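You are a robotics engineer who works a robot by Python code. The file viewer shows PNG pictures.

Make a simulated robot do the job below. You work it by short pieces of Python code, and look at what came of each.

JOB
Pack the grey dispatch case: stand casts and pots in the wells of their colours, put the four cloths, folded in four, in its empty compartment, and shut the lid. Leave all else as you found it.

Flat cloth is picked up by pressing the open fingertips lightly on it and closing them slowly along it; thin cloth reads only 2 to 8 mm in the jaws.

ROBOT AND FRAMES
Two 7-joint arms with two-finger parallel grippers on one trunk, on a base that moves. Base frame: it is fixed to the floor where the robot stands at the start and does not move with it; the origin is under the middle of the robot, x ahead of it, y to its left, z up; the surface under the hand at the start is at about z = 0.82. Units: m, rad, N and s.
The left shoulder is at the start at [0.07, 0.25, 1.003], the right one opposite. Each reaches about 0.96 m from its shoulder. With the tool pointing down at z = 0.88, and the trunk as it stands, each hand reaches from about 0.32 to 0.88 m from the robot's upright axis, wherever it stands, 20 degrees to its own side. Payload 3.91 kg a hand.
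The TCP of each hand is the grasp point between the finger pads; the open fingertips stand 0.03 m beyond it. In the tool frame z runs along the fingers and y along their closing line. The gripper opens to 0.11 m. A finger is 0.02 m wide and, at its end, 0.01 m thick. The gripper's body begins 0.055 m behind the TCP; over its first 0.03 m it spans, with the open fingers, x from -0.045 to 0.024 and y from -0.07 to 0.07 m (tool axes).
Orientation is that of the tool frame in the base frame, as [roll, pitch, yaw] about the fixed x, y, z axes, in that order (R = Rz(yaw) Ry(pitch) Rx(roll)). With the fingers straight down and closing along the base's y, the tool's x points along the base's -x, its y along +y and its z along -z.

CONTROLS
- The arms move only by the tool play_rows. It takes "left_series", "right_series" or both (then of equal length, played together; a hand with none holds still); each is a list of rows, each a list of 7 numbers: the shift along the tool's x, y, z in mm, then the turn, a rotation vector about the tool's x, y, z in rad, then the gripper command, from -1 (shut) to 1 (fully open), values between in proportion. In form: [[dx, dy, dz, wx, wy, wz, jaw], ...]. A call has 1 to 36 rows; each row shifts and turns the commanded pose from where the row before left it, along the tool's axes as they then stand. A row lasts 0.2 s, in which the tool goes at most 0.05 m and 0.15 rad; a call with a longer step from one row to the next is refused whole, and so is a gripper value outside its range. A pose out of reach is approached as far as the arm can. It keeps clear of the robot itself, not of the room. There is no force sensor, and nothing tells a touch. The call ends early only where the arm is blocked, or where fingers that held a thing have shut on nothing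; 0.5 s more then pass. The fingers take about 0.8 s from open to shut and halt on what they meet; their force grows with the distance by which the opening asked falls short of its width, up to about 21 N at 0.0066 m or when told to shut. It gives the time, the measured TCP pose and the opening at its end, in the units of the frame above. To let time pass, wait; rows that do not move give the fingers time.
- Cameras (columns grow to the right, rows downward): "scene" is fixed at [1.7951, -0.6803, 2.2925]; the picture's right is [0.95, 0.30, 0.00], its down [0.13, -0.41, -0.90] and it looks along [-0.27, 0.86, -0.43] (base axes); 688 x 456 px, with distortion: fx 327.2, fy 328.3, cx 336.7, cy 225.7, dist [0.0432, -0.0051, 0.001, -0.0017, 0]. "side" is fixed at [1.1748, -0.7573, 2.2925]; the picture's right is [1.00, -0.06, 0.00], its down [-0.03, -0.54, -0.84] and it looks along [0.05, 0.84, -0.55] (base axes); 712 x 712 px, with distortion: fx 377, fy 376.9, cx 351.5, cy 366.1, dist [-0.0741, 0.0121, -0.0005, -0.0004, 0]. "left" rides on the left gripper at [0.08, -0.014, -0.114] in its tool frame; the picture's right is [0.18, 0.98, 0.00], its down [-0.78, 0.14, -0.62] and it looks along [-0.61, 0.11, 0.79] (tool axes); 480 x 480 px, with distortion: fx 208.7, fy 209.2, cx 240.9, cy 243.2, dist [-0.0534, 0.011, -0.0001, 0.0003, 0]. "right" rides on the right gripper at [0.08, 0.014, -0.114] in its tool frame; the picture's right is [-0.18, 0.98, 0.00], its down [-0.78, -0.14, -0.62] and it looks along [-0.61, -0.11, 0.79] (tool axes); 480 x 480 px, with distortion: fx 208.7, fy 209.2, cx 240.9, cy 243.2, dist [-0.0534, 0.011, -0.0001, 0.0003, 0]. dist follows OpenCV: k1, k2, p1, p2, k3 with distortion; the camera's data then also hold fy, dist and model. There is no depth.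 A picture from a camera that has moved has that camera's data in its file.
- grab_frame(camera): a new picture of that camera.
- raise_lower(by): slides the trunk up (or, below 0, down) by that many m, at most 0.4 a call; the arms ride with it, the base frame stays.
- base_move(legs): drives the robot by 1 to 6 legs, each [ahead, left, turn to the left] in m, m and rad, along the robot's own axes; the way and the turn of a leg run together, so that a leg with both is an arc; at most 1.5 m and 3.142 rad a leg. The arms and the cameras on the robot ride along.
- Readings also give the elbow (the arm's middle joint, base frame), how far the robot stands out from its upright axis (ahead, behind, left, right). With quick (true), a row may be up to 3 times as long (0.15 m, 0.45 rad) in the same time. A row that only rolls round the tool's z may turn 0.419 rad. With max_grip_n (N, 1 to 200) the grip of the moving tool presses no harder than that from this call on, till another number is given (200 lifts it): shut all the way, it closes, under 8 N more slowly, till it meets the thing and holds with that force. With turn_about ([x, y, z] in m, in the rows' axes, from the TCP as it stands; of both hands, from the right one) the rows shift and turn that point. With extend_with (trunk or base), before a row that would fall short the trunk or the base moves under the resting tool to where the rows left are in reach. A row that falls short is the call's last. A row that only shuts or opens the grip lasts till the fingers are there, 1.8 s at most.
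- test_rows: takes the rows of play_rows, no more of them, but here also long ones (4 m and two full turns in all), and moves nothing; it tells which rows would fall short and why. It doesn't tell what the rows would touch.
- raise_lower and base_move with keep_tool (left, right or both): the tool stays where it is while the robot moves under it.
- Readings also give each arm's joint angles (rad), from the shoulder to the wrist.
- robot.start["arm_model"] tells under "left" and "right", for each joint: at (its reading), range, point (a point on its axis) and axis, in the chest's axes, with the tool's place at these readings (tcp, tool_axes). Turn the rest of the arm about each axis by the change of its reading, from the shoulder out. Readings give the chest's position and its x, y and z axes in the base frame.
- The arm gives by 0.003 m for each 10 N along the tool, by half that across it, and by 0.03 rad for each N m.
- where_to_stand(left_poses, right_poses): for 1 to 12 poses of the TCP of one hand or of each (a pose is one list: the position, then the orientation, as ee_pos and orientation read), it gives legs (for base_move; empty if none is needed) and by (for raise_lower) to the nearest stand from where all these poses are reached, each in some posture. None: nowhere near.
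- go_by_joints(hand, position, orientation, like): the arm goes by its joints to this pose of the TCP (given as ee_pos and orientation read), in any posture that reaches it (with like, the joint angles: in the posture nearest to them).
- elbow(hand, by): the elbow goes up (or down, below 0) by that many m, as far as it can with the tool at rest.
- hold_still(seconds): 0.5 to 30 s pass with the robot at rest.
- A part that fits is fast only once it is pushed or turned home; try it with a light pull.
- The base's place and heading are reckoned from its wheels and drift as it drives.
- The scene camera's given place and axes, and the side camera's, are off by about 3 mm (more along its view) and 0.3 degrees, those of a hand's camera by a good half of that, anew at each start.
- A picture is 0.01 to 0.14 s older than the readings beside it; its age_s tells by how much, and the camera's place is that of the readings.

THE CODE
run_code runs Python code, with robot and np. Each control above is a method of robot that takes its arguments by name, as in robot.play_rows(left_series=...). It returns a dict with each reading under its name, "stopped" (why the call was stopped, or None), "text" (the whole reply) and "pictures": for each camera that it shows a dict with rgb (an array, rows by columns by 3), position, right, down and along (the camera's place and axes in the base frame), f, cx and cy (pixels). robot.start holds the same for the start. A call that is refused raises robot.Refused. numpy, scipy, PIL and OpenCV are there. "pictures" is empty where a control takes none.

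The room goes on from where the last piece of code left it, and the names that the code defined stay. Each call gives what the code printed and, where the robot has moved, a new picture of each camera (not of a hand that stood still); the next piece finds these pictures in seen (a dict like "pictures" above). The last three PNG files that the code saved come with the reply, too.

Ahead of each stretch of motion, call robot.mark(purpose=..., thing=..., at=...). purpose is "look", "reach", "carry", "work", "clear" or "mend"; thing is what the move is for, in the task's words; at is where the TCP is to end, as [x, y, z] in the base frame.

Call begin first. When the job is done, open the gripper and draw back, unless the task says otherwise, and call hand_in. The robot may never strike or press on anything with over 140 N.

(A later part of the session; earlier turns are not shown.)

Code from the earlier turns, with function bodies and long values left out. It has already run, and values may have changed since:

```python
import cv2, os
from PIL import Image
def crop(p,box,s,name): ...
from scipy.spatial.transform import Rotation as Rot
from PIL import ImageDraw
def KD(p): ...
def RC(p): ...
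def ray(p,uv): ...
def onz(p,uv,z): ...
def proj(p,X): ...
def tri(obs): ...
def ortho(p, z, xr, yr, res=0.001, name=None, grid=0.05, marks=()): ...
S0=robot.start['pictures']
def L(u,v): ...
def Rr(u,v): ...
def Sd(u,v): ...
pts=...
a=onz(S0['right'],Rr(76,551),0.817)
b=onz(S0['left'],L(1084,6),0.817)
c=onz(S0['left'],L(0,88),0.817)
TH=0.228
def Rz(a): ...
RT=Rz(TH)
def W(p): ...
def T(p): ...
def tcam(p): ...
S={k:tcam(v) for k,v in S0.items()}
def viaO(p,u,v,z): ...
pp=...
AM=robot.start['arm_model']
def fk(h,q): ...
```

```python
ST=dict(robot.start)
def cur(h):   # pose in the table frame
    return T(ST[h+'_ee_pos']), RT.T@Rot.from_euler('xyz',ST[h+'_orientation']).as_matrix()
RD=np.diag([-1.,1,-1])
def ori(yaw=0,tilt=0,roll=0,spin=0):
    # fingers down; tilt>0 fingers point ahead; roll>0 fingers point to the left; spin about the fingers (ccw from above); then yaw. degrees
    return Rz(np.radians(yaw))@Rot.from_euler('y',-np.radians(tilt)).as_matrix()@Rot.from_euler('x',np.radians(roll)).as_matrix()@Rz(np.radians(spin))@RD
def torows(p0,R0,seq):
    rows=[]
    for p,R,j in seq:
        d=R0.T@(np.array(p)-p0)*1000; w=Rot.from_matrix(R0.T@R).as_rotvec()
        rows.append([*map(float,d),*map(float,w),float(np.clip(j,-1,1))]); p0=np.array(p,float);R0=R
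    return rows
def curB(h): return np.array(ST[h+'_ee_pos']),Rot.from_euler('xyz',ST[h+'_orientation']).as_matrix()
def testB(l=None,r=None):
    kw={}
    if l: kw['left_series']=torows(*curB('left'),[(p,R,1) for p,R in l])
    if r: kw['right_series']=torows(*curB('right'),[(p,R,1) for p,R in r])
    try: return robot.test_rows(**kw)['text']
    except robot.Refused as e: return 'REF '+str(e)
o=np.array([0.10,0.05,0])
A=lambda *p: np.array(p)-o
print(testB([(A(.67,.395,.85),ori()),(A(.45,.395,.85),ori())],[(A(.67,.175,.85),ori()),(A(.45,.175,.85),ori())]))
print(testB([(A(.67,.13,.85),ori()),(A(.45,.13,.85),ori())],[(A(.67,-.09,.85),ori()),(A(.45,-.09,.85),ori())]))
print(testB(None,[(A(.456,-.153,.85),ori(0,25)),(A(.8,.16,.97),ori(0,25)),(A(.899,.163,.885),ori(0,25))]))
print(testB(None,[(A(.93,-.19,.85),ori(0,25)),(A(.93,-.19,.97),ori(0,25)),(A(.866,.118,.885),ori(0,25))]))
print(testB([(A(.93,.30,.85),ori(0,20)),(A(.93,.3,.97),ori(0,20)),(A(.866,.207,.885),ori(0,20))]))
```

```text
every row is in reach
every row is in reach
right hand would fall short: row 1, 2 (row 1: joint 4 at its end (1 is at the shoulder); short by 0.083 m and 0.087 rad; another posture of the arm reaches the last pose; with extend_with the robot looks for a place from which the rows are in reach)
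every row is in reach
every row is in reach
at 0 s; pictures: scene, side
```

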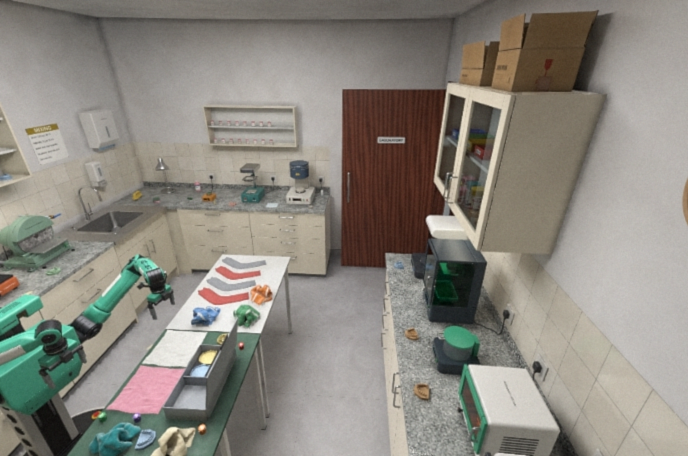

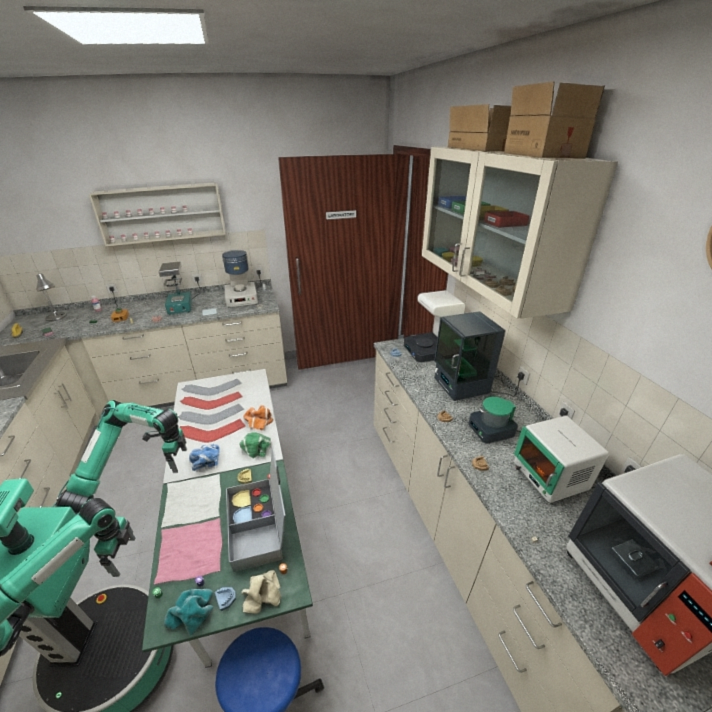

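```python
from scipy.interpolate import PchipInterpolator, CubicHermiteSpline
JW={'left':0.11,'right':0.11}
def jaw(w): return float(np.clip(2*w/0.11-1,-1,1))
def path(h,wps,v=0.04,w=0.11,start=None,durs=None,n=None):
    """wps: (p,R,width[,v]) ; None keeps the previous. returns list of (p,R,width) per row"""
    if start is None: start=(*cur(h),JW[h])
    Ps=[np.array(start[0],float)];Qs=[Rot.from_matrix(start[1]).as_quat()];Js=[start[2]];ts=[0.]
    for i,wp in enumerate(wps):
        p=Ps[-1] if wp[0] is None else np.array(wp[0],float)
        q=Qs[-1] if wp[1] is None else Rot.from_matrix(wp[1]).as_quat()
        if q@Qs[-1]<0: q=-q
        j=Js[-1] if len(wp)<3 or wp[2] is None else wp[2]
        vv=wp[3] if len(wp)>3 else v
        ang=2*np.arccos(min(1,abs(q@Qs[-1])))
        dt=max(np.linalg.norm(p-Ps[-1])/vv,ang/w,abs(j-Js[-1])/0.03,0.6)
        if i==0: dt+=0.7
        if i==len(wps)-1: dt+=0.7
        if durs is not None: dt=durs[i]
        Ps.append(p);Qs.append(q);Js.append(j);ts.append(ts[-1]+dt)
    Y=np.c_[Ps,Qs,Js];ts=np.array(ts)
    d=PchipInterpolator(ts,Y).derivative()(ts); 
    d[0]=0.3*(Y[1]-Y[0])/(ts[1]-ts[0]); d[-1]=0.15*(Y[-1]-Y[-2])/(ts[-1]-ts[-2])
    sp=CubicHermiteSpline(ts,Y,d)
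    N=n or int(np.ceil(ts[-1]-1e-6))
    while True:
        Z=sp(np.linspace(0,ts[-1],N+1)); Rs=Rot.from_quat(Z[:,3:7])
        if np.linalg.norm(np.diff(Z[:,:3],axis=0),axis=1).max()<0.049 and (Rs[:-1].inv()*Rs[1:]).magnitude().max()<0.146: break
        N+=1
    return [(Z[i,:3],Rs[i].as_matrix(),Z[i,7]) for i in range(1,N+1)]
def upd(r):
    for k,v in r.items():
        if k not in('pictures','text'): ST[k]=v
def mk(purpose,thing,at): robot.mark(purpose=purpose,thing=thing,at=[float(x) for x in W(at)])
def pad(l,r):
    n=max(len(l or []),len(r or []))
    f=lambda s: None if not s else list(s)+[s[-1]]*(n-len(s))
    return f(l),f(r),n
def test(l=None,r=None):
    l,r,n=pad(l,r); kw={}
    idx=sorted(set(np.linspace(0,n-1,min(n,36)).round().astype(int)))
    for h,s in(('left',l),('right',r)):
        if s: kw[h+'_series']=torows(*cur(h),[(s[i][0],s[i][1],jaw(s[i][2])) for i in idx])
    try: return robot.test_rows(**kw)['text']
    except robot.Refused as e: return 'REF '+str(e)
CMD={}
def play(l=None,r=None,fromcmd=False,check=True,**extra):
    if check:
        t=test(l,r)
        if not t.startswith('every row'): raise RuntimeError(t)
    l,r,n=pad(l,r); res=None
    nch=int(np.ceil(n/36)); sz=int(np.ceil(n/nch))
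    for a in range(0,n,sz):
        kw=dict(extra)
        for h,s in(('left',l),('right',r)):
            if s:
                st=CMD[h] if (fromcmd and h in CMD) else cur(h)
                ch=s[a:a+sz]
                kw[h+'_series']=torows(*st,[(p,R,jaw(j)) for p,R,j in ch]); JW[h]=ch[-1][2]; CMD[h]=(ch[-1][0],ch[-1][1])
        res=robot.play_rows(**kw); upd(res)
        if res['stopped']: print('STOPPED',res['stopped']); print(res['text']); raise RuntimeError('stopped')
    for h,s in(('left',l),('right',r)):
        if s:
            p,R=cur(h); print(h,'t=%.1f'%ST['time_s'],p.round(4),'err mm',((p-s[-1][0])*1000).round(1),'ang',Rot.from_matrix(R@s[-1][1].T).as_rotvec().round(3),'w',ST[h+'_gripper_width'])
    return res
def pic(c):
    r=robot.grab_frame(camera=c); return tcam(r['pictures'][c])
ZT=0.817
gp=T([0.479,-0.045,0.0]); print(gp)
Rg=ori(0,25)
pre=np.array([gp[0],gp[1],ZT+0.022])-0.022*Rg[:,2]+[0,0,0.07]
s=path('right',[(pre,Rg,0.06)])
print(len(s),test(None,s+path('right',[(pre-[0,0,0.07],Rg)],start=s[-1])))
mk('reach','green pot',pre)
res=play(None,s); print(res['text']); print(res['pictures'].keys())
```

```text
[ 0.45643233 -0.15210366  0.        ]
9 every row is in reach
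right t=3.1 [ 0.4455 -0.1526  0.93  ] err mm [-1.6 -0.5  1.1] ang [ 0.001  0.    -0.001] w 0.0591
time_s: 3.1
left_ee_pos: [0.5246, 0.3571, 1.1611]
left_orientation: [3.141, -0.002, -3.131]
left_gripper_width: 0.11
left_joint angles: [2.663, 0.82, -2.234, 1.541, 2.236, -1.82, 0.571]
left_elbow: [0.2119, 0.5321, 1.2499]
right_ee_pos: [0.4685, -0.0479, 0.93]
right_orientation: [3.141, 0.436, -2.915]
right_gripper_width: 0.0591
right_joint angles: [2.517, 0.332, -2.224, 2.22, -1.419, 0.831, -1.672]
right_elbow: [0.3041, -0.3649, 1.3071]
right joints allow a turn about the tool's z of: [5.061, -1.222]
trunk travel left (down, up): [-0.438, 0.502]
robot x, y, heading: [0.0, -0.0031, 0.0]
stands out: [0.58, 0.29, 0.62, 0.44]
chest position: [0.0032, 0.001, 1.0032]
chest axes: [[1.0, 0.0, -0.003], [0.0, 1.0, -0.0009], [0.003, 0.0009, 1.0]]
dict_keys([])
at 3 s; pictures: scene, right, side
```

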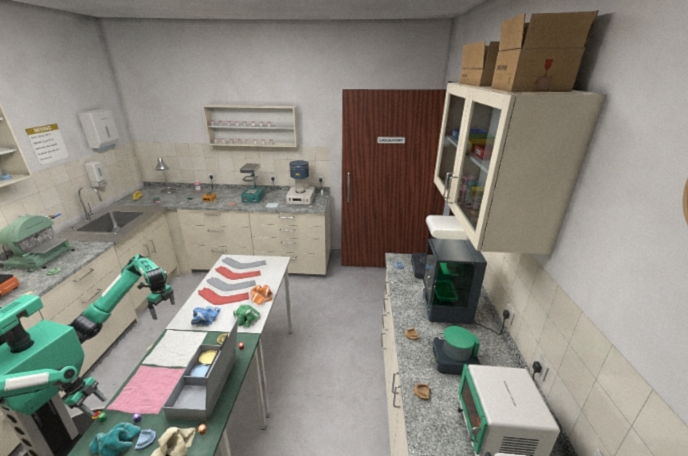

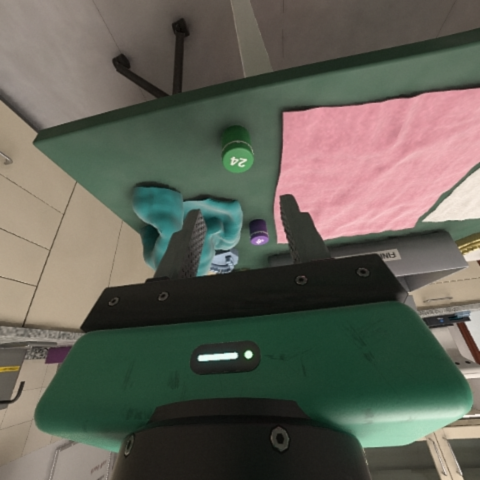

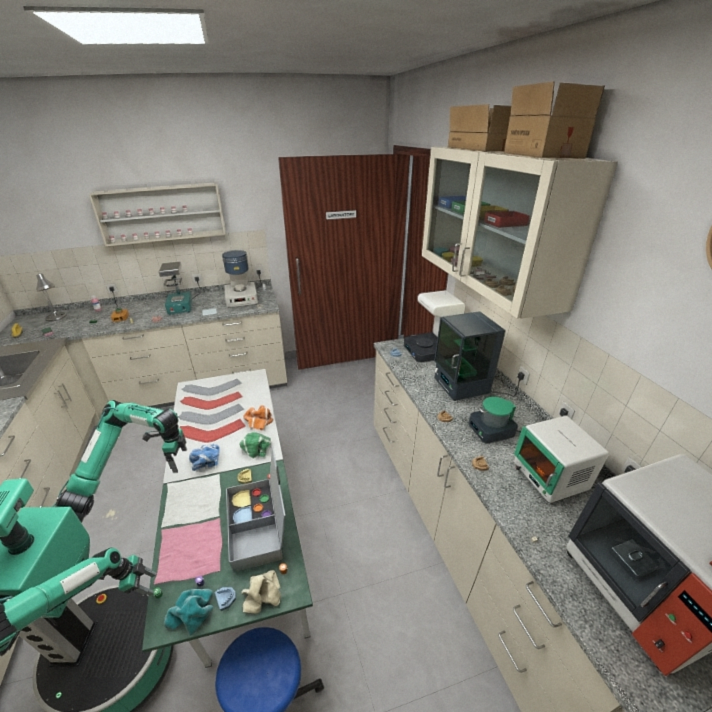

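```python
def zoom(p,box,s,name,pts=(),lines=(),step=20,gain=1.0):
    x0,y0,x1,y1=box
    a=p['rgb'][y0:y1,x0:x1]
    if gain!=1: a=(255*(a/255.)**(1/gain)).astype(np.uint8)
    im=Image.fromarray(cv2.resize(a,None,fx=s,fy=s,interpolation=cv2.INTER_CUBIC)); d=ImageDraw.Draw(im,'RGBA')
    f=lambda uv:((uv[0]-x0+.5)*s,(uv[1]-y0+.5)*s)
    if step:
        for x in range(int(np.ceil(x0/step)*step),x1,step):
            c=f((x,0))[0]; d.line([(c,0),(c,8)],fill='yellow'); d.text((c+2,8),str(x),fill='yellow')
        for y in range(int(np.ceil(y0/step)*step),y1,step):
            c=f((0,y))[1]; d.line([(0,c),(8,c)],fill='yellow'); d.text((10,c-5),str(y),fill='yellow')
    for X in pts:
        c=f(proj(p,X)); d.line([(c[0]-5,c[1]),(c[0]+5,c[1])],fill='red'); d.line([(c[0],c[1]-5),(c[0],c[1]+5)],fill='red')
    for Ln in lines:
        uv=proj(p,np.array(Ln)); uv=uv[uv[:,0]>-900]
        if len(uv)>1: d.line([f(q) for q in uv],fill=(255,0,255,220),width=1)
    if name: im.save(name)
    return im
def circ(c,r,n=40):
    t=np.linspace(0,2*np.pi,n); return np.array(c)+np.c_[r*np.cos(t),r*np.sin(t),0*t]
R1=tcam(seen['right'])
zoom(R1,(170,90,330,280),6,'a.png',step=10)
zoom(S['right'],(240,80,320,210),8,'b.png',step=10)
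```

```text
at 3 s; pictures: a.png, b.png
```

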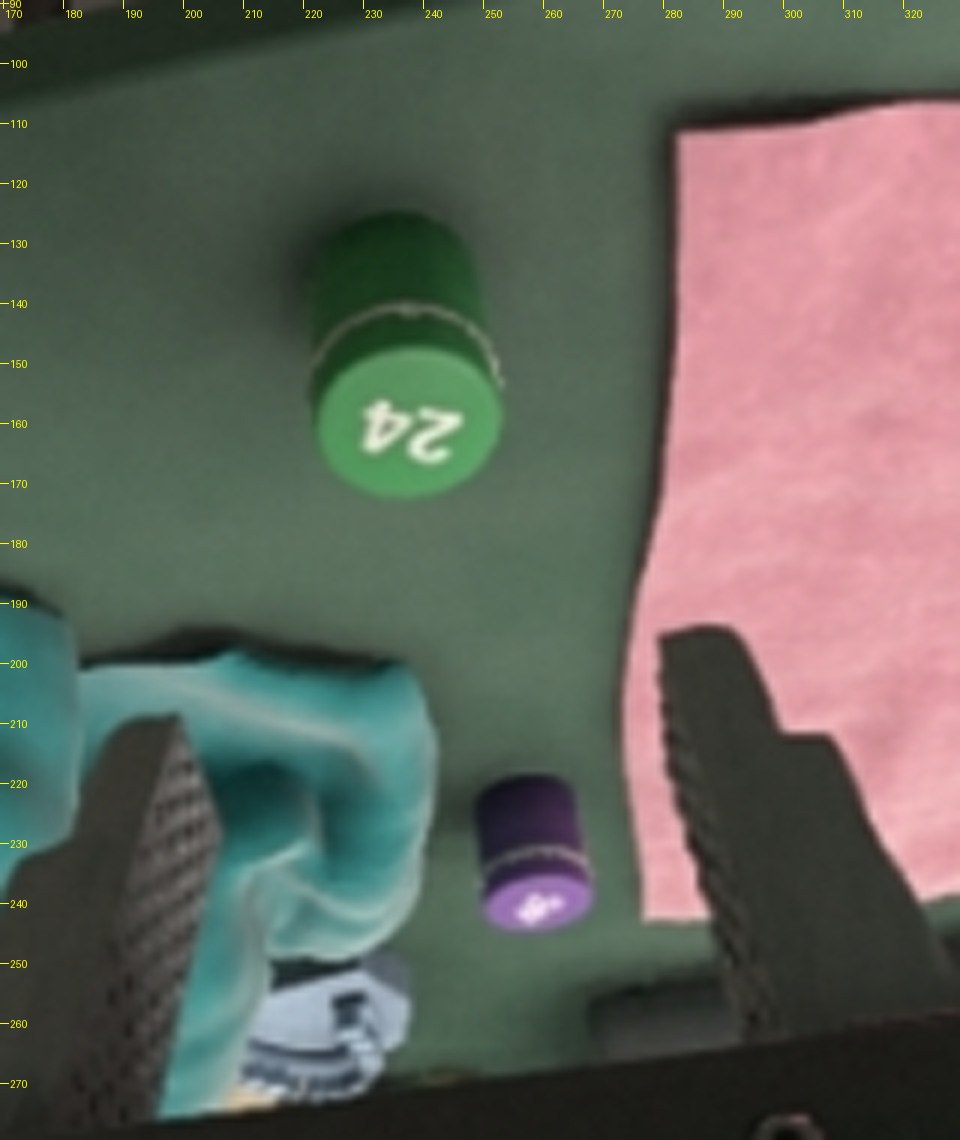

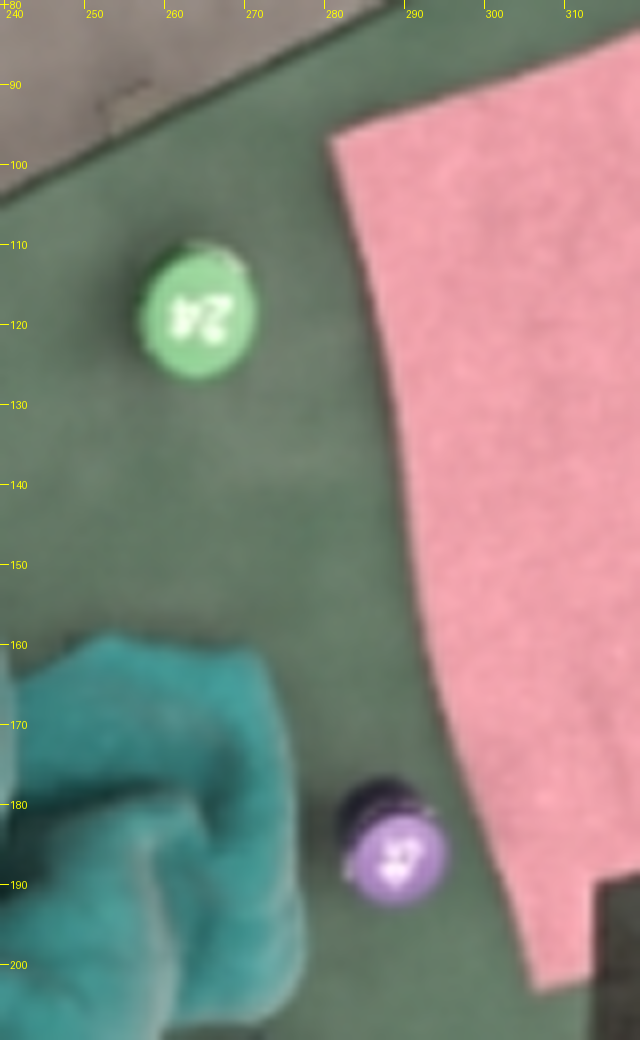

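```python
def Z(box,s): return lambda u,v:(box[0]+u/s-.5,box[1]+v/s-.5)
z1=Z((170,90),6); z0=Z((240,80),8)
for k,a,b in[('green',z1(409,421),z0(199,316)),('purple',z1(538,902),z0(399,859)),('pNR',z1(676,131),z0(328,137)),('pFR',z1(641,921),z0(534,994))]:
    X,e=tri([(R1,a),(S['right'],b)]);print(k,X.round(4),e)
X,_=tri([(R1,z1(409,421)),(S['right'],z0(199,316))])
zoom(R1,(200,110,290,190),10,'a.png',lines=[circ(X,0.014),circ([X[0],X[1],0.817],0.014)],step=10)
```

```text
green [ 0.4525 -0.1517  0.8507] [array([-1.,  0.]), array([ 0.5, -0.1])]
purple [ 0.6077 -0.1458  0.8507] [array([-0.5,  0. ]), array([ 0.3, -0.1])]
pNR [ 0.4312 -0.1087  0.8282] [array([-0.9,  0.2]), array([ 0.3, -0.2])]
pFR [ 0.6834 -0.1162  0.8228] [array([-0.4,  0. ]), array([ 0.3, -0.1])]
at 3 s; pictures: a.png
```

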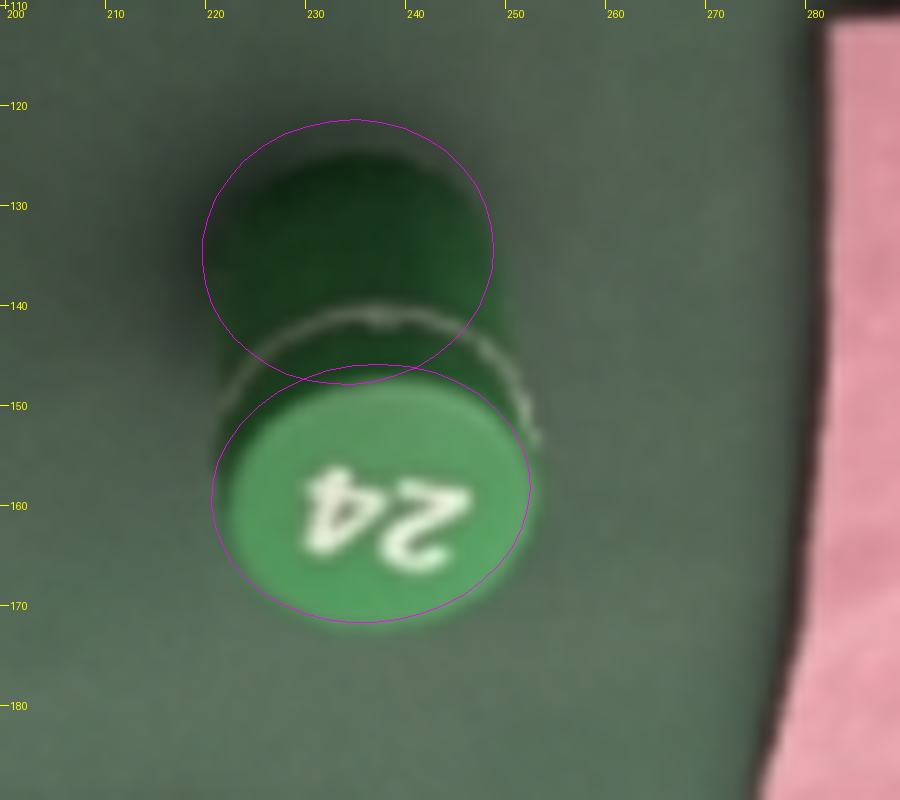

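```python
def toolcam(p,h,pose=None):
    P0,R0=pose or cur(h); q=dict(p); q['position']=R0.T@(p['position']-P0)
    for k in('right','down','along'): q[k]=R0.T@p[k]
    return q
tc=toolcam(R1,'right')
for uv in[z1(658,636),z1(735,630),z1(779,732),z1(835,736),z1(920,900),z1(958,975),z1(745,1035)]:
    d=ray(tc,uv); print((tc['position']+d*(0.01-tc['position'][0])/d[0]).round(4))
ZT=0.82
g=np.array([0.4525,-0.151,ZT+0.022])-0.022*Rg[:,2]
mk('reach','green pot',g)
play(None,path('right',[(g,Rg,0.05)],v=0.025))
def grip(hs,w=0.0,n=None,rows=1,**kw):
    if n: kw['max_grip_n']=n
    for h in hs: kw[h+'_series']=[[0,0,0,0,0,0,jaw(w)]]*rows; JW[h]=w
    r=robot.play_rows(**kw); upd(r)
    print('grip',[(h,ST[h+'_gripper_width'],cur(h)[0].round(4)) for h in hs],r['stopped'],'t',ST['time_s'])
grip(['right'],0,9)
G1=pic('right'); G1pose=cur('right')
zoom(G1,(170,150,330,290),6,'a.png',step=10,lines=[circ([0.4525,-0.151,0.8505],0.0135),circ([0.4525,-0.151,0.8205],0.0135)])
```

```text
[0.01   0.0299 0.0272]
[0.01   0.0389 0.0255]
[0.01   0.0386 0.0009]
[ 0.01    0.0438 -0.0016]
[ 0.01    0.0438 -0.0295]
[ 0.01    0.0438 -0.0393]
[ 0.01    0.0264 -0.0428]
right t=4.6 [ 0.4435 -0.1506  0.8614] err mm [ 0.3  0.4 -0.5] ang [-0.     0.003 -0.002] w 0.05
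grip [('right', 0.0269, array([ 0.4443, -0.1504,  0.8623]))] None t 6.3
at 6 s; pictures: scene, right, side, a.png
```

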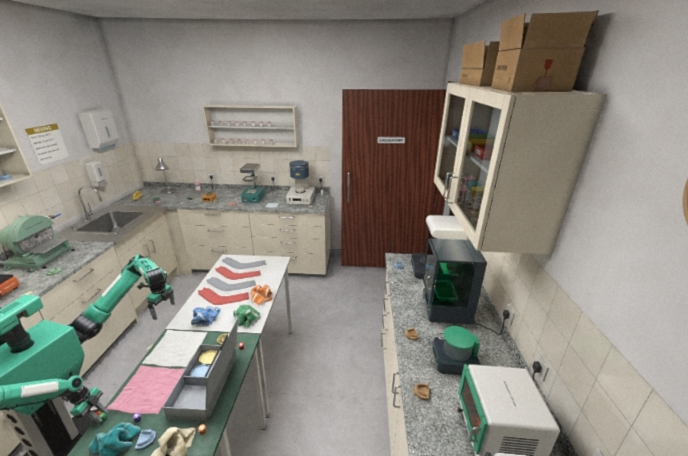

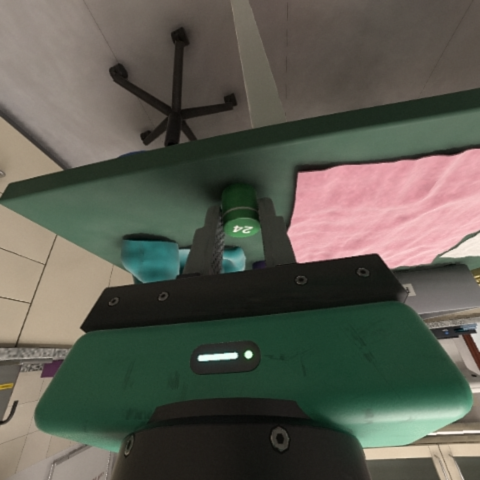

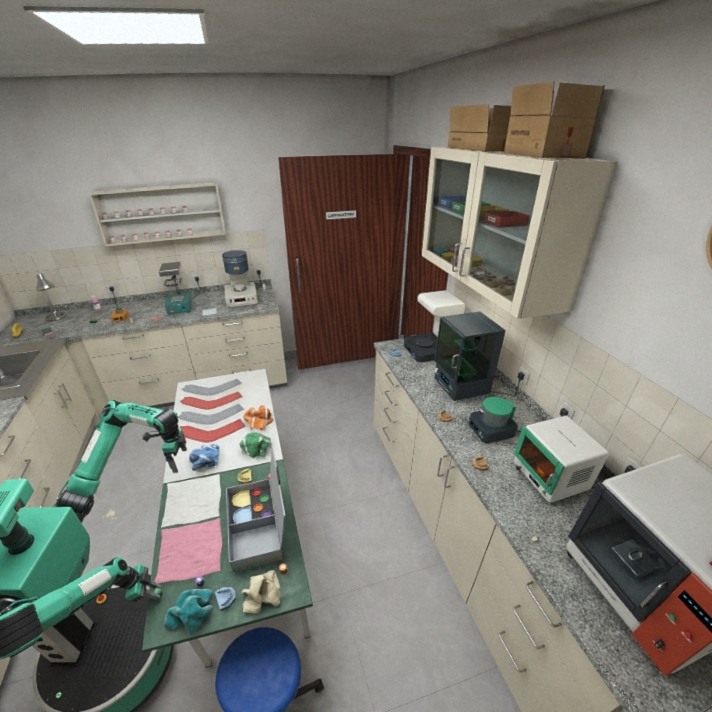

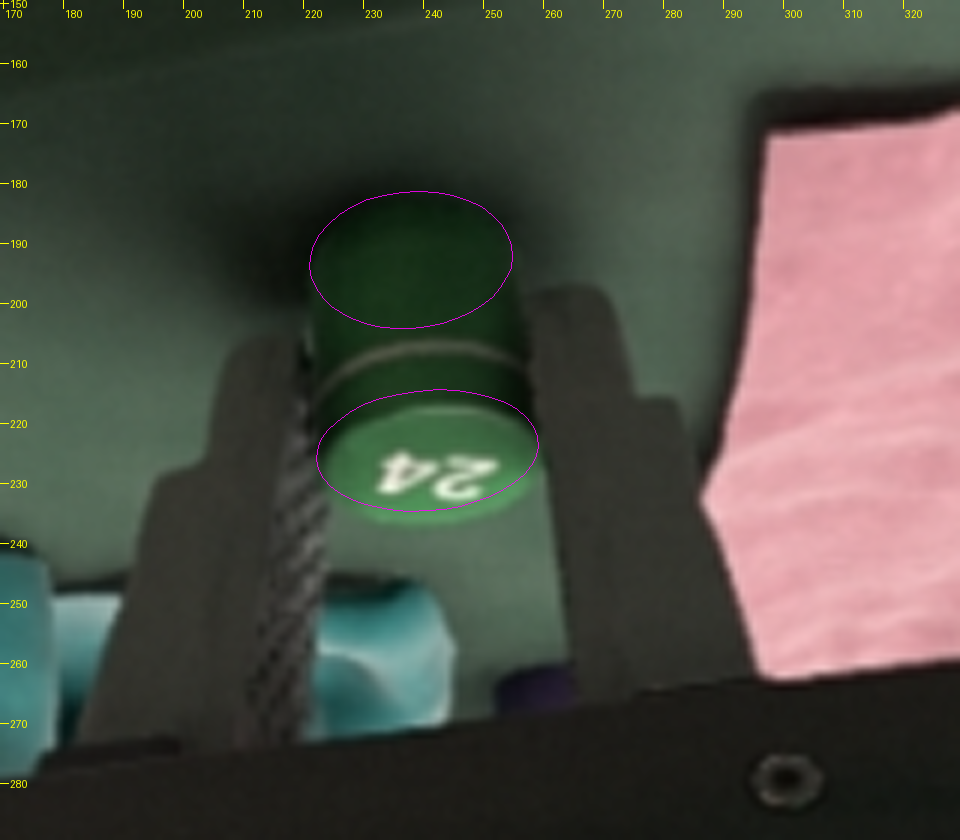

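```python
HOLD={}
P0,R0=cur('right'); HOLD['green']=R0.T@(np.array([0.4535,-0.151,0.821])-P0); print(HOLD)
mk('carry','green pot',[0.70,0.02,1.0])
play(None,path('right',[(P0+[0.003,0,0.05],None),(T([0.60,-0.03,1.0]),Rg)]))
A1=pic('right')
r=robot.base_move(legs=[[0.094,0.064,TH]]); upd(r); print(r['text'])
print(cur('left')[0],cur('right')[0])
```

```text
{'green': array([ 0.00897817, -0.00043927,  0.04135069])}
right t=8.1 [ 0.5775 -0.1651  1.0005] err mm [-0.2 -0.3  0.5] ang [ 0.001  0.    -0.001] w 0.0269
time_s: 10.0
left_ee_pos: [0.5134, 0.5409, 1.1619]
left_orientation: [3.14, -0.002, -2.899]
left_gripper_width: 0.11
left_joint angles: [2.665, 0.82, -2.234, 1.543, 2.236, -1.82, 0.572]
left_elbow: [0.1682, 0.6398, 1.251]
right_ee_pos: [0.6747, 0.1807, 1.0002]
right_orientation: [3.14, 0.438, -2.683]
right_gripper_width: 0.0269
right_joint angles: [2.374, 0.33, -2.122, 1.775, -1.244, 1.011, -2.087]
right_elbow: [0.503, -0.2011, 1.2731]
trunk travel left (down, up): [-0.439, 0.501]
robot x, y, heading: [0.0816, 0.0715, 0.234]
stands out: [0.62, 0.29, 0.62, 0.44]
chest position: [0.0876, 0.0749, 1.0034]
chest axes: [[0.9732, 0.2298, -0.0031], [-0.2298, 0.9732, -0.0007], [0.0029, 0.0014, 1.0]]
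[0.6223729  0.41085806 1.1619    ] [0.69808261 0.02352129 1.0002    ]
at 10 s; pictures: scene, right, left, side
```

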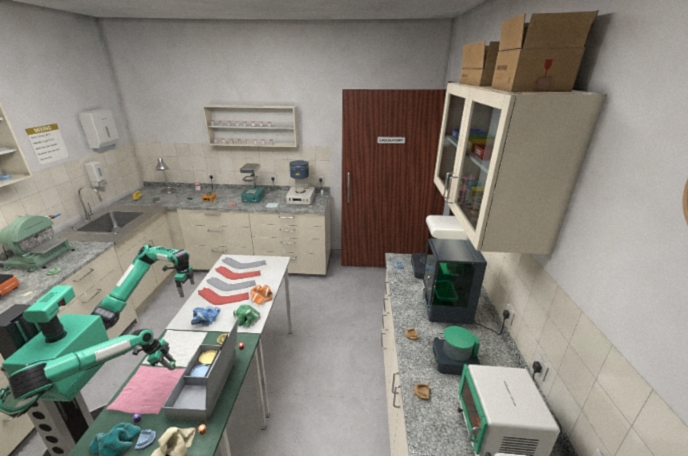

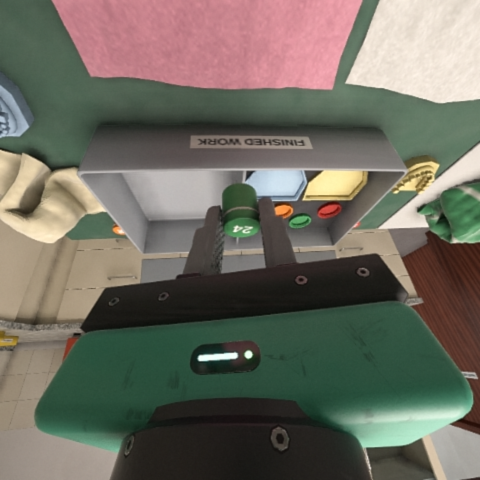

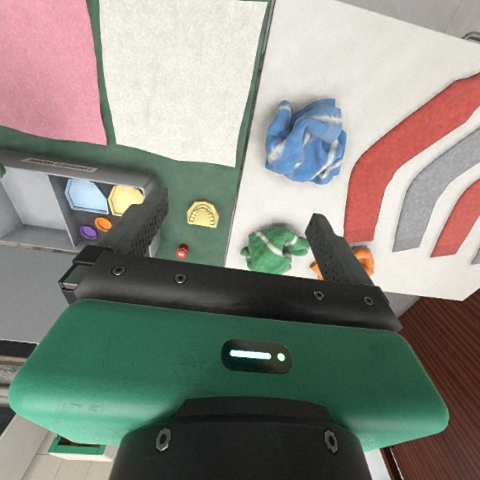

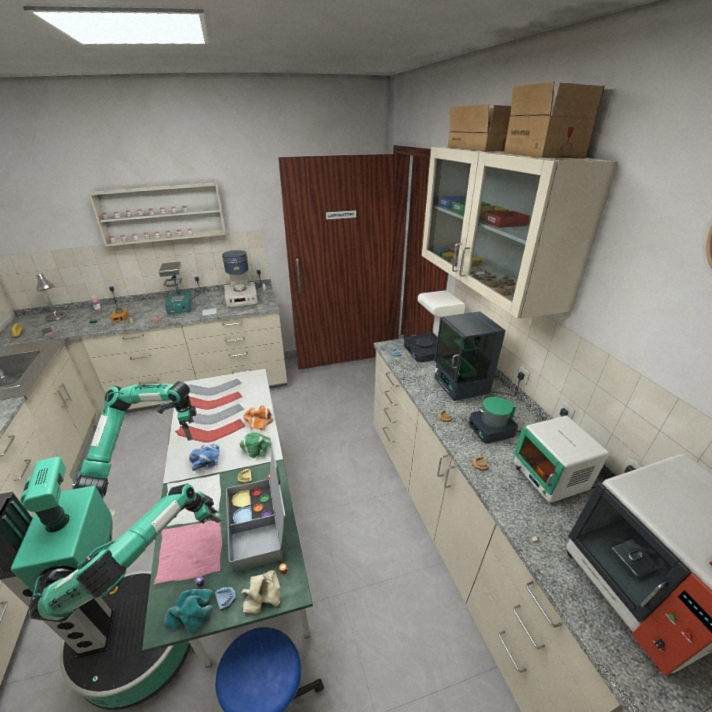

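```python
R2=tcam(seen['right']); L2=tcam(seen['left'])
Rw=ori(13,25)
def tcp_for(pt,R,off): return np.array(pt)-R@off
tg=tcp_for([0.893,0.160,0.905],Rw,HOLD['green'])
s=path('right',[(tg+[-0.06,-0.04,0.035],None),(tg,Rw)])
print(test(None,s+path('right',[(tg+[0.008,0.004,-0.056],Rw)],start=s[-1])))
mk('carry','green pot',tg)
play(None,s)
R3=pic('right')
zoom(R3,(120,60,400,280),4,'a.png')
zoom(R2,(220,110,420,270),5,'b.png')
zoom(L2,(40,140,250,280),5,'c.png')
```

```text
every row is in reach
right t=12.0 [0.8841 0.1591 0.9454] err mm [ 0.3  0.7 -0.9] ang [0.    0.    0.004] w 0.0269
at 12 s; pictures: scene, right, side, a.png, b.png, c.png
```

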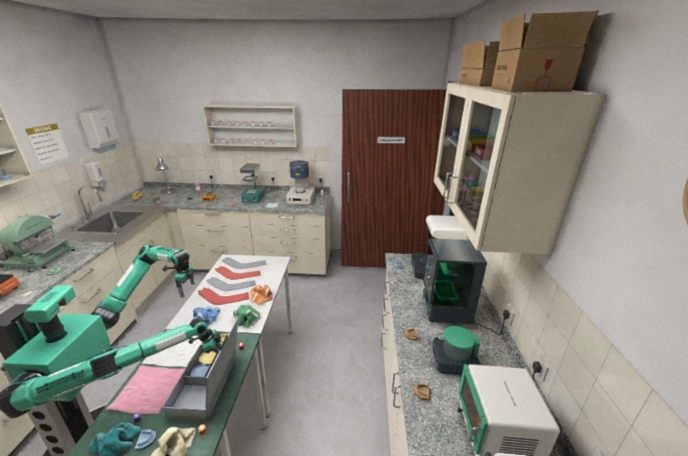

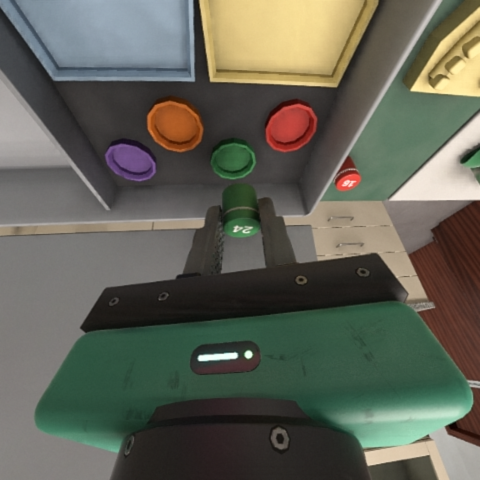

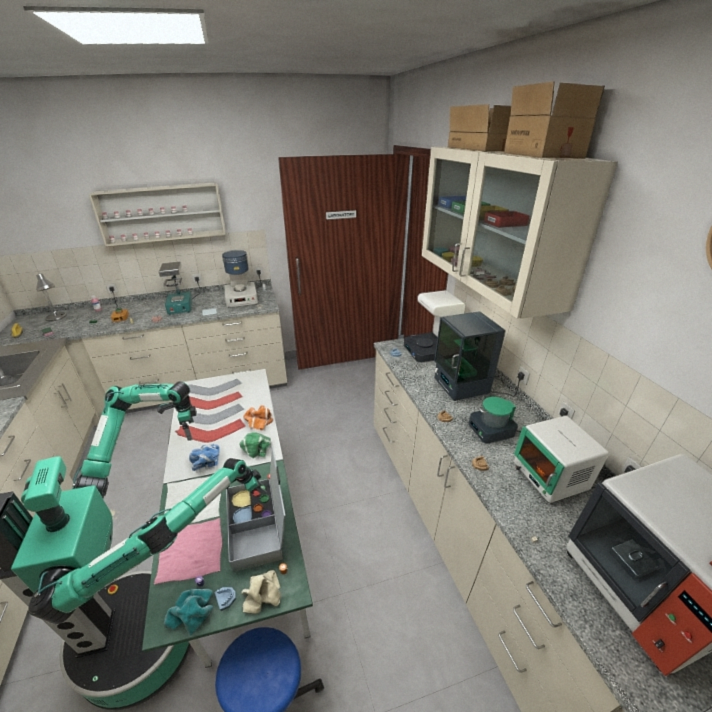

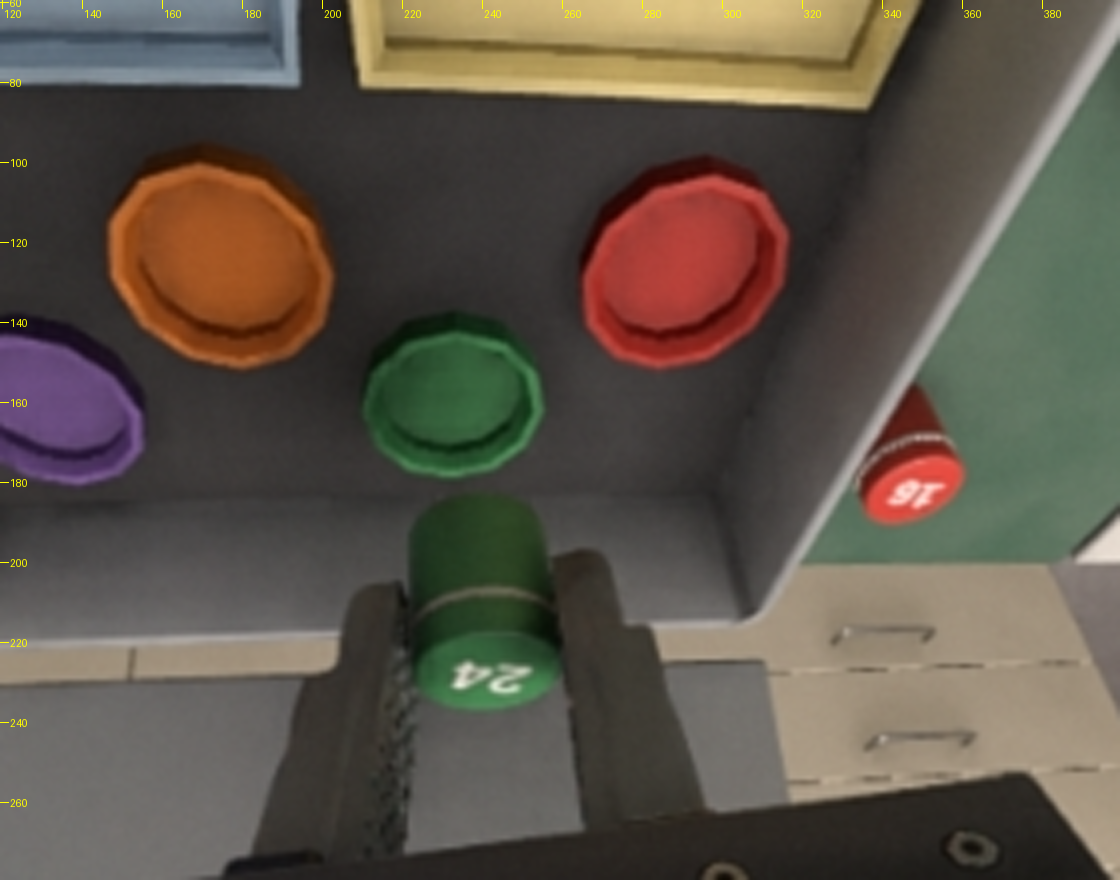

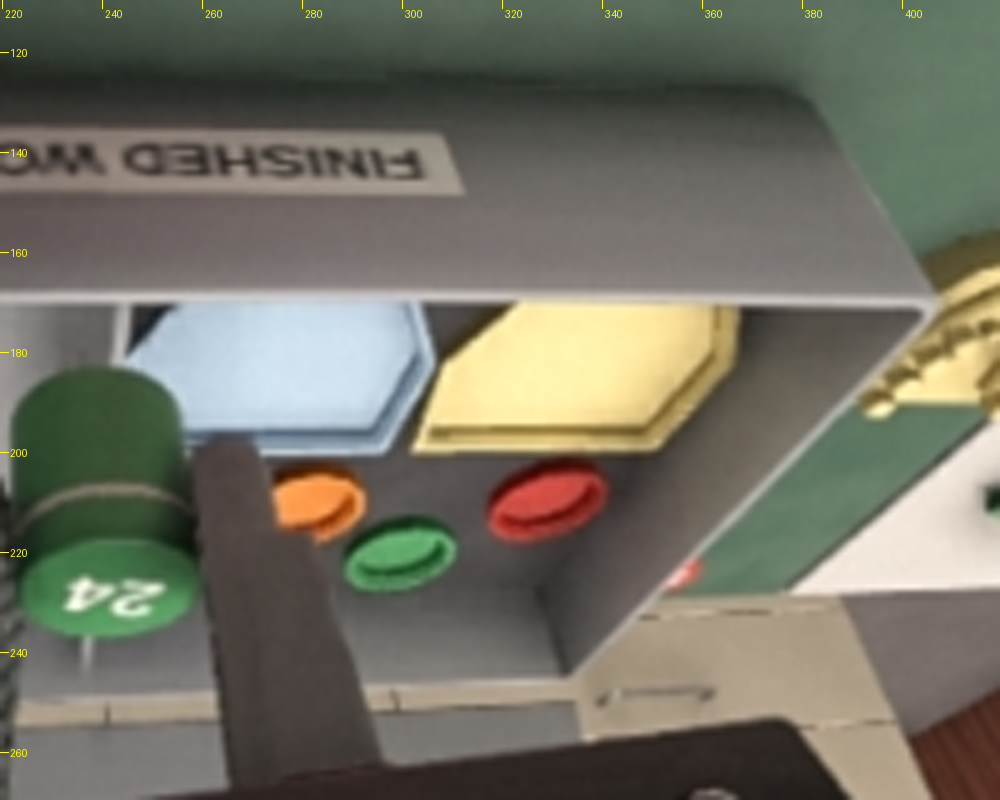

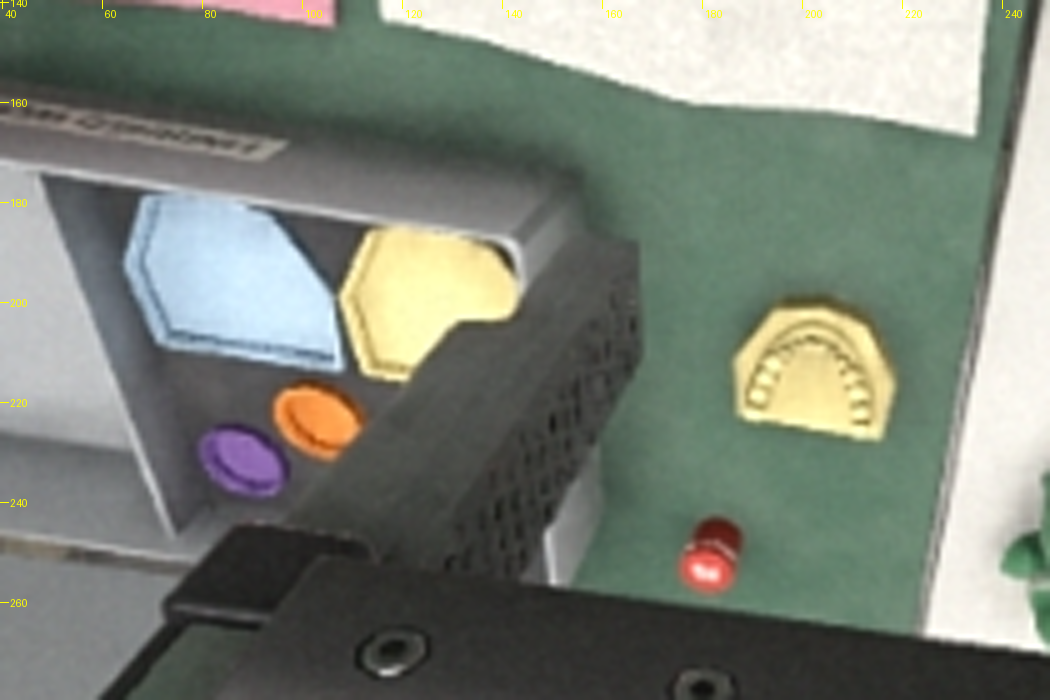

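```python
z3=Z((120,60),4); z2=Z((220,110),5); zl=Z((40,140),5)
for k,a,b in[('green',z3(454,405),z2(401,559)),('red',z3(685,271),z2(547,506)),('yFR',z3(360,86),z2(411,453)),('yFL',z3(868,110),z2(659,451)),('bFL',z3(300,85),z2(386,455)),('caseFL',z3(755,617),z2(570,678))]:
    X,e=tri([(R3,a),(R2,b)]);print(k,X.round(4),e)
for k,a,b in[('orange',z3(220,267),zl(318,424)),('purple',z3(45,408),zl(244,463)),('bFL',z3(300,85),zl(345,372)),('yFR',z3(360,86),zl(362,378)),('redpot',z3(913,491),zl(707,571))]:
    X,e=tri([(R3,a),(L2,b)]);print(k,X.round(4),e)
ortho(R3,0.86,(0.76,0.96),(0.02,0.28),0.00025,'a.png',0.01)
```

```text
green [0.8947 0.1588 0.8638] [array([-0.3,  0.3]), array([ 0.1, -0.1])]
red [0.8612 0.202  0.8647] [array([-1.2,  0.8]), array([ 0.6, -0.3])]
yFR [0.831  0.1412 0.865 ] [array([-0.7,  0.8]), array([ 0.3, -0.3])]
yFL [0.8296 0.2251 0.8667] [array([-0.2,  0.1]), array([ 0.1, -0. ])]
bFL [0.8303 0.1322 0.8664] [array([-0.4,  0.5]), array([ 0.2, -0.2])]
caseFL [0.9294 0.2332 0.899 ] [array([-0.6,  0.5]), array([ 0.3, -0.2])]
orange [0.8779 0.1099 0.8432] [array([1. , 2.8]), array([-0.1, -0.9])]
purple [0.9336 0.0474 0.8189] [array([0. , 0.3]), array([ 0. , -0.1])]
bFL [0.8404 0.1318 0.8484] [array([1.7, 3.9]), array([-0.4, -1. ])]
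yFR [0.8385 0.1424 0.8533] [array([1.7, 4.5]), array([-0.4, -1.1])]
redpot [0.9438 0.3047 0.8408] [array([ 0.2, -0.8]), array([-0.1,  0.3])]
at 12 s; pictures: a.png
```

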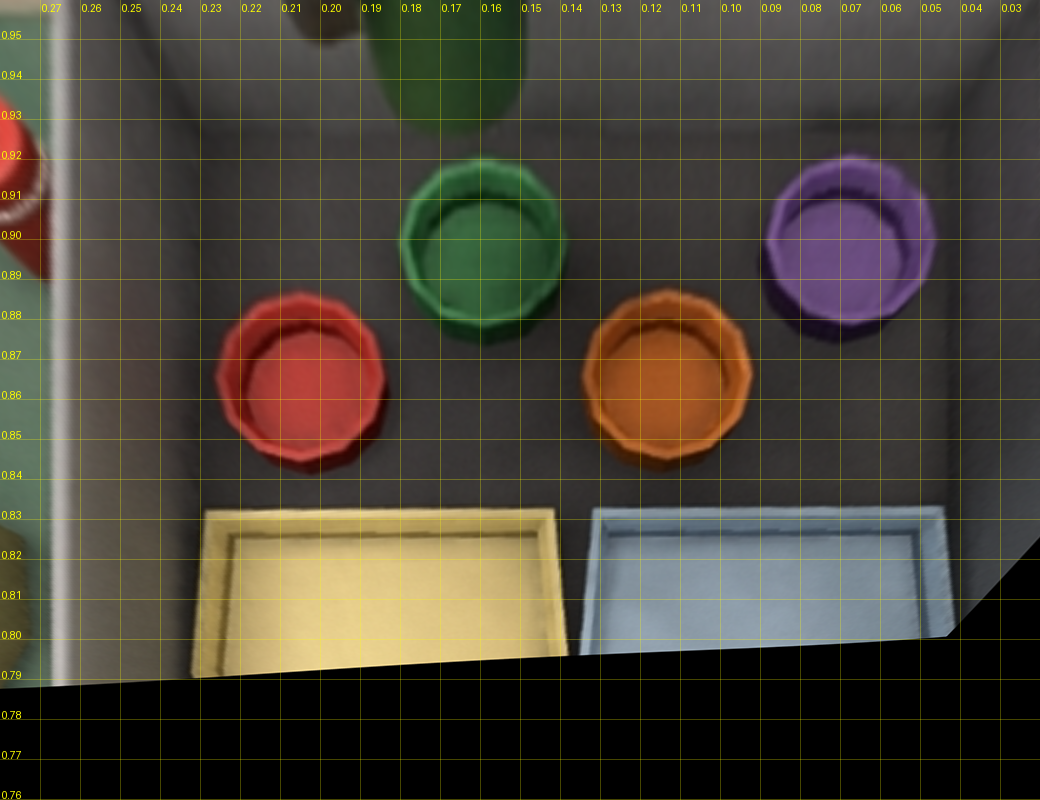

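```python
WELL={'green':np.array([0.8947,0.1588,0.864])}
for k,uv in[('red',z3(685,271)),('orange',z3(220,267))]: WELL[k]=onz(R3,uv,0.864)
WELL['purple']=onz(R3,proj(R3,np.array([0.8997,0.0675,0.86])),0.864); print(WELL)
tg=tcp_for(WELL['green']+[0,0,0.005],Rw,HOLD['green'])
mk('carry','green pot',tg-[0,0,0.012])
play(None,path('right',[(tg,Rw)],v=0.02))
R4=pic('right'); P0,R0=cur('right'); b=P0+R0@HOLD['green']; print(b)
zoom(R4,(150,110,340,260),6,'a.png',step=10,lines=[circ(WELL[k],0.0205) for k in WELL]+[circ(b,0.0135),circ(b+[0,0,0.03],0.0135)])
```

```text
{'green': array([0.8947, 0.1588, 0.864 ]), 'red': array([0.86099426, 0.20301845, 0.864     ]), 'orange': array([0.86183137, 0.11392393, 0.864     ]), 'purple': array([0.89619214, 0.06951449, 0.864     ])}
right t=13.1 [0.8859 0.1567 0.9105] err mm [ 0.3 -0.4  0.2] ang [-0.001  0.    -0.004] w 0.0269
[0.89505496 0.1583025  0.8692268 ]
at 13 s; pictures: scene, right, side, a.png
```

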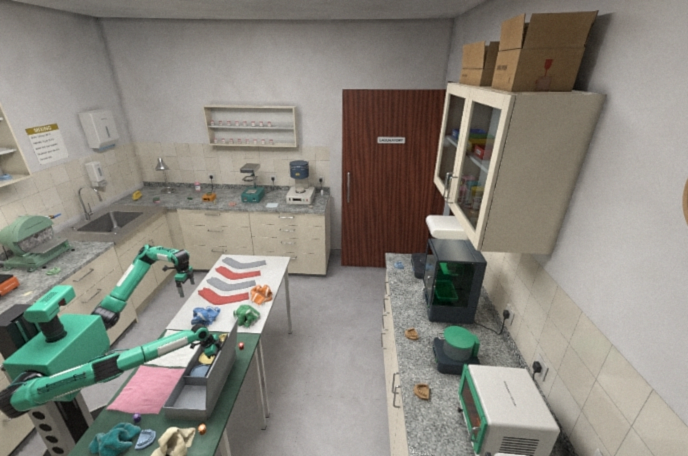

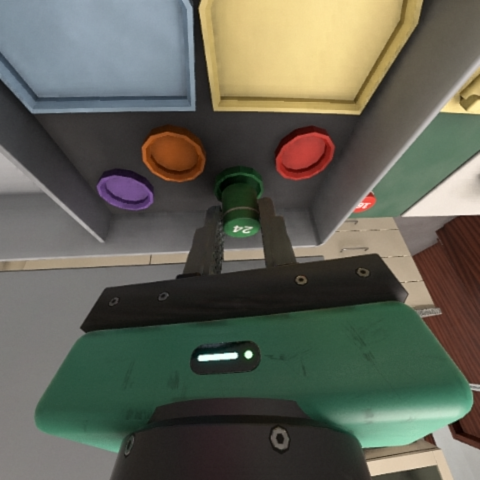

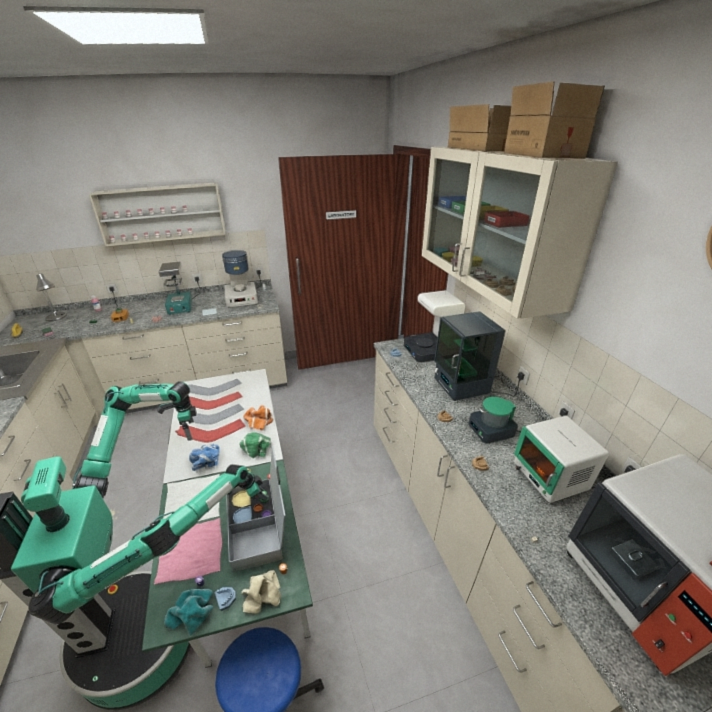

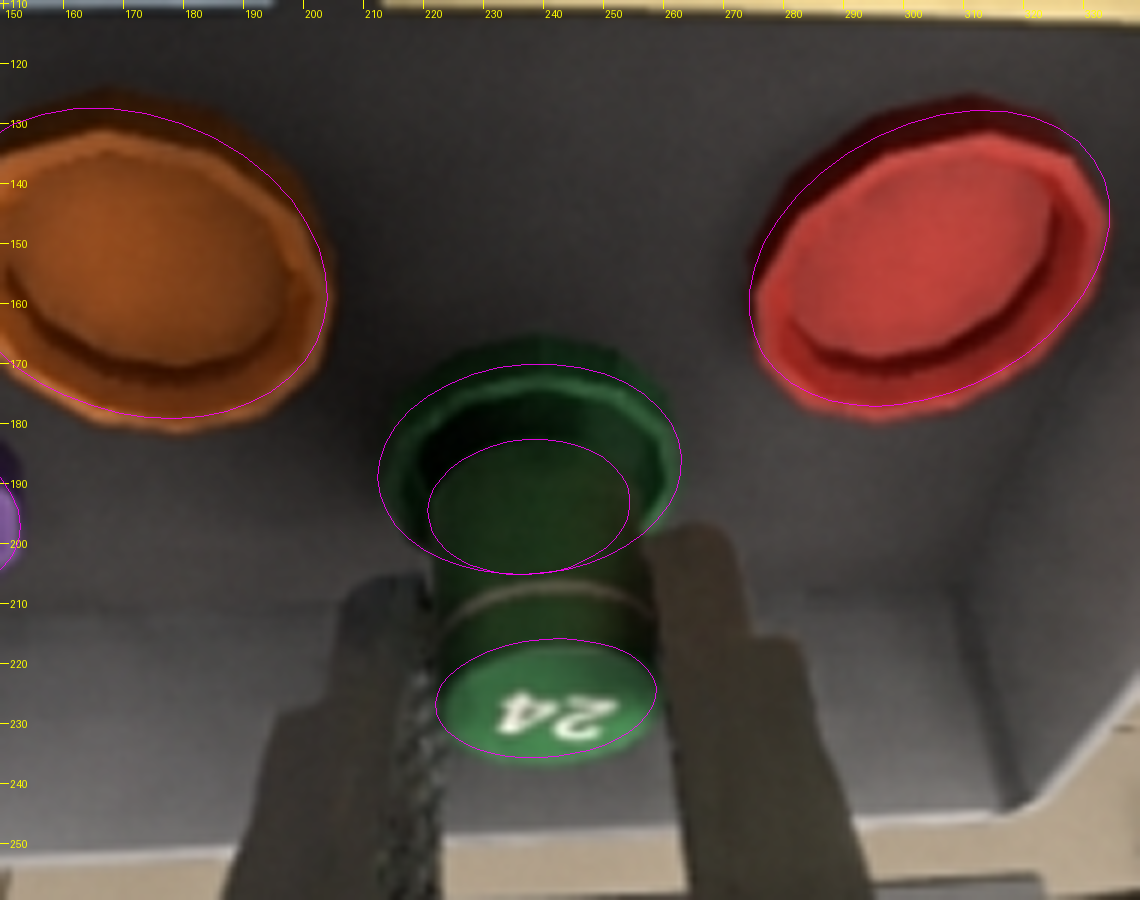

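```python
R4b=pic('right')
print(R4['position'],R4b['position'],R4['along'],R4b['along'],R4['age_s'],R3['age_s'])
print(cv2.phaseCorrelate(R4['rgb'][:200,:,0].astype(np.float32),R4b['rgb'][:200,:,0].astype(np.float32)))
z4=Z((150,110),6)
for z in(0.86,0.864,0.868,0.872):
    print(z,[ (onz(R4,a,z)[:2].round(4),onz(R3,b,z)[:2].round(4)) for a,b in[((213.5,110.5),z3(360,86)),((360.5,114.5),z3(868,110)),((195.5,110.5),z3(300,85))]])
ortho(R4b,0.864,(0.72,0.96),(0.02,0.28),0.00025,'a.png',0.01)
zoom(R4b,(0,0,480,260),3,'b.png')
```

```text
[0.76547598 0.14451978 0.9801    ] [0.76547598 0.14451978 0.9801    ] [ 0.88409019  0.08897188 -0.4588    ] [ 0.88409019  0.08897188 -0.4588    ] 0.047 0.028
((0.0049788843884641665, 0.007542421692562584), 1.0282493211428325)
0.86 [(array([0.8337, 0.1422]), array([0.8328, 0.1415])), (array([0.8334, 0.2309]), array([0.8326, 0.2288])), (array([0.8338, 0.1322]), array([0.8329, 0.1319]))]
0.864 [(array([0.8314, 0.1423]), array([0.831 , 0.1416])), (array([0.8311, 0.228 ]), array([0.8308, 0.2267])), (array([0.8315, 0.1326]), array([0.8311, 0.1323]))]
0.868 [(array([0.8291, 0.1424]), array([0.8292, 0.1417])), (array([0.8288, 0.2251]), array([0.829 , 0.2245])), (array([0.8292, 0.133 ]), array([0.8293, 0.1326]))]
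0.872 [(array([0.8269, 0.1424]), array([0.8274, 0.1419])), (array([0.8266, 0.2222]), array([0.8272, 0.2223])), (array([0.8269, 0.1334]), array([0.8275, 0.133 ]))]
at 13 s; pictures: a.png, b.png
```

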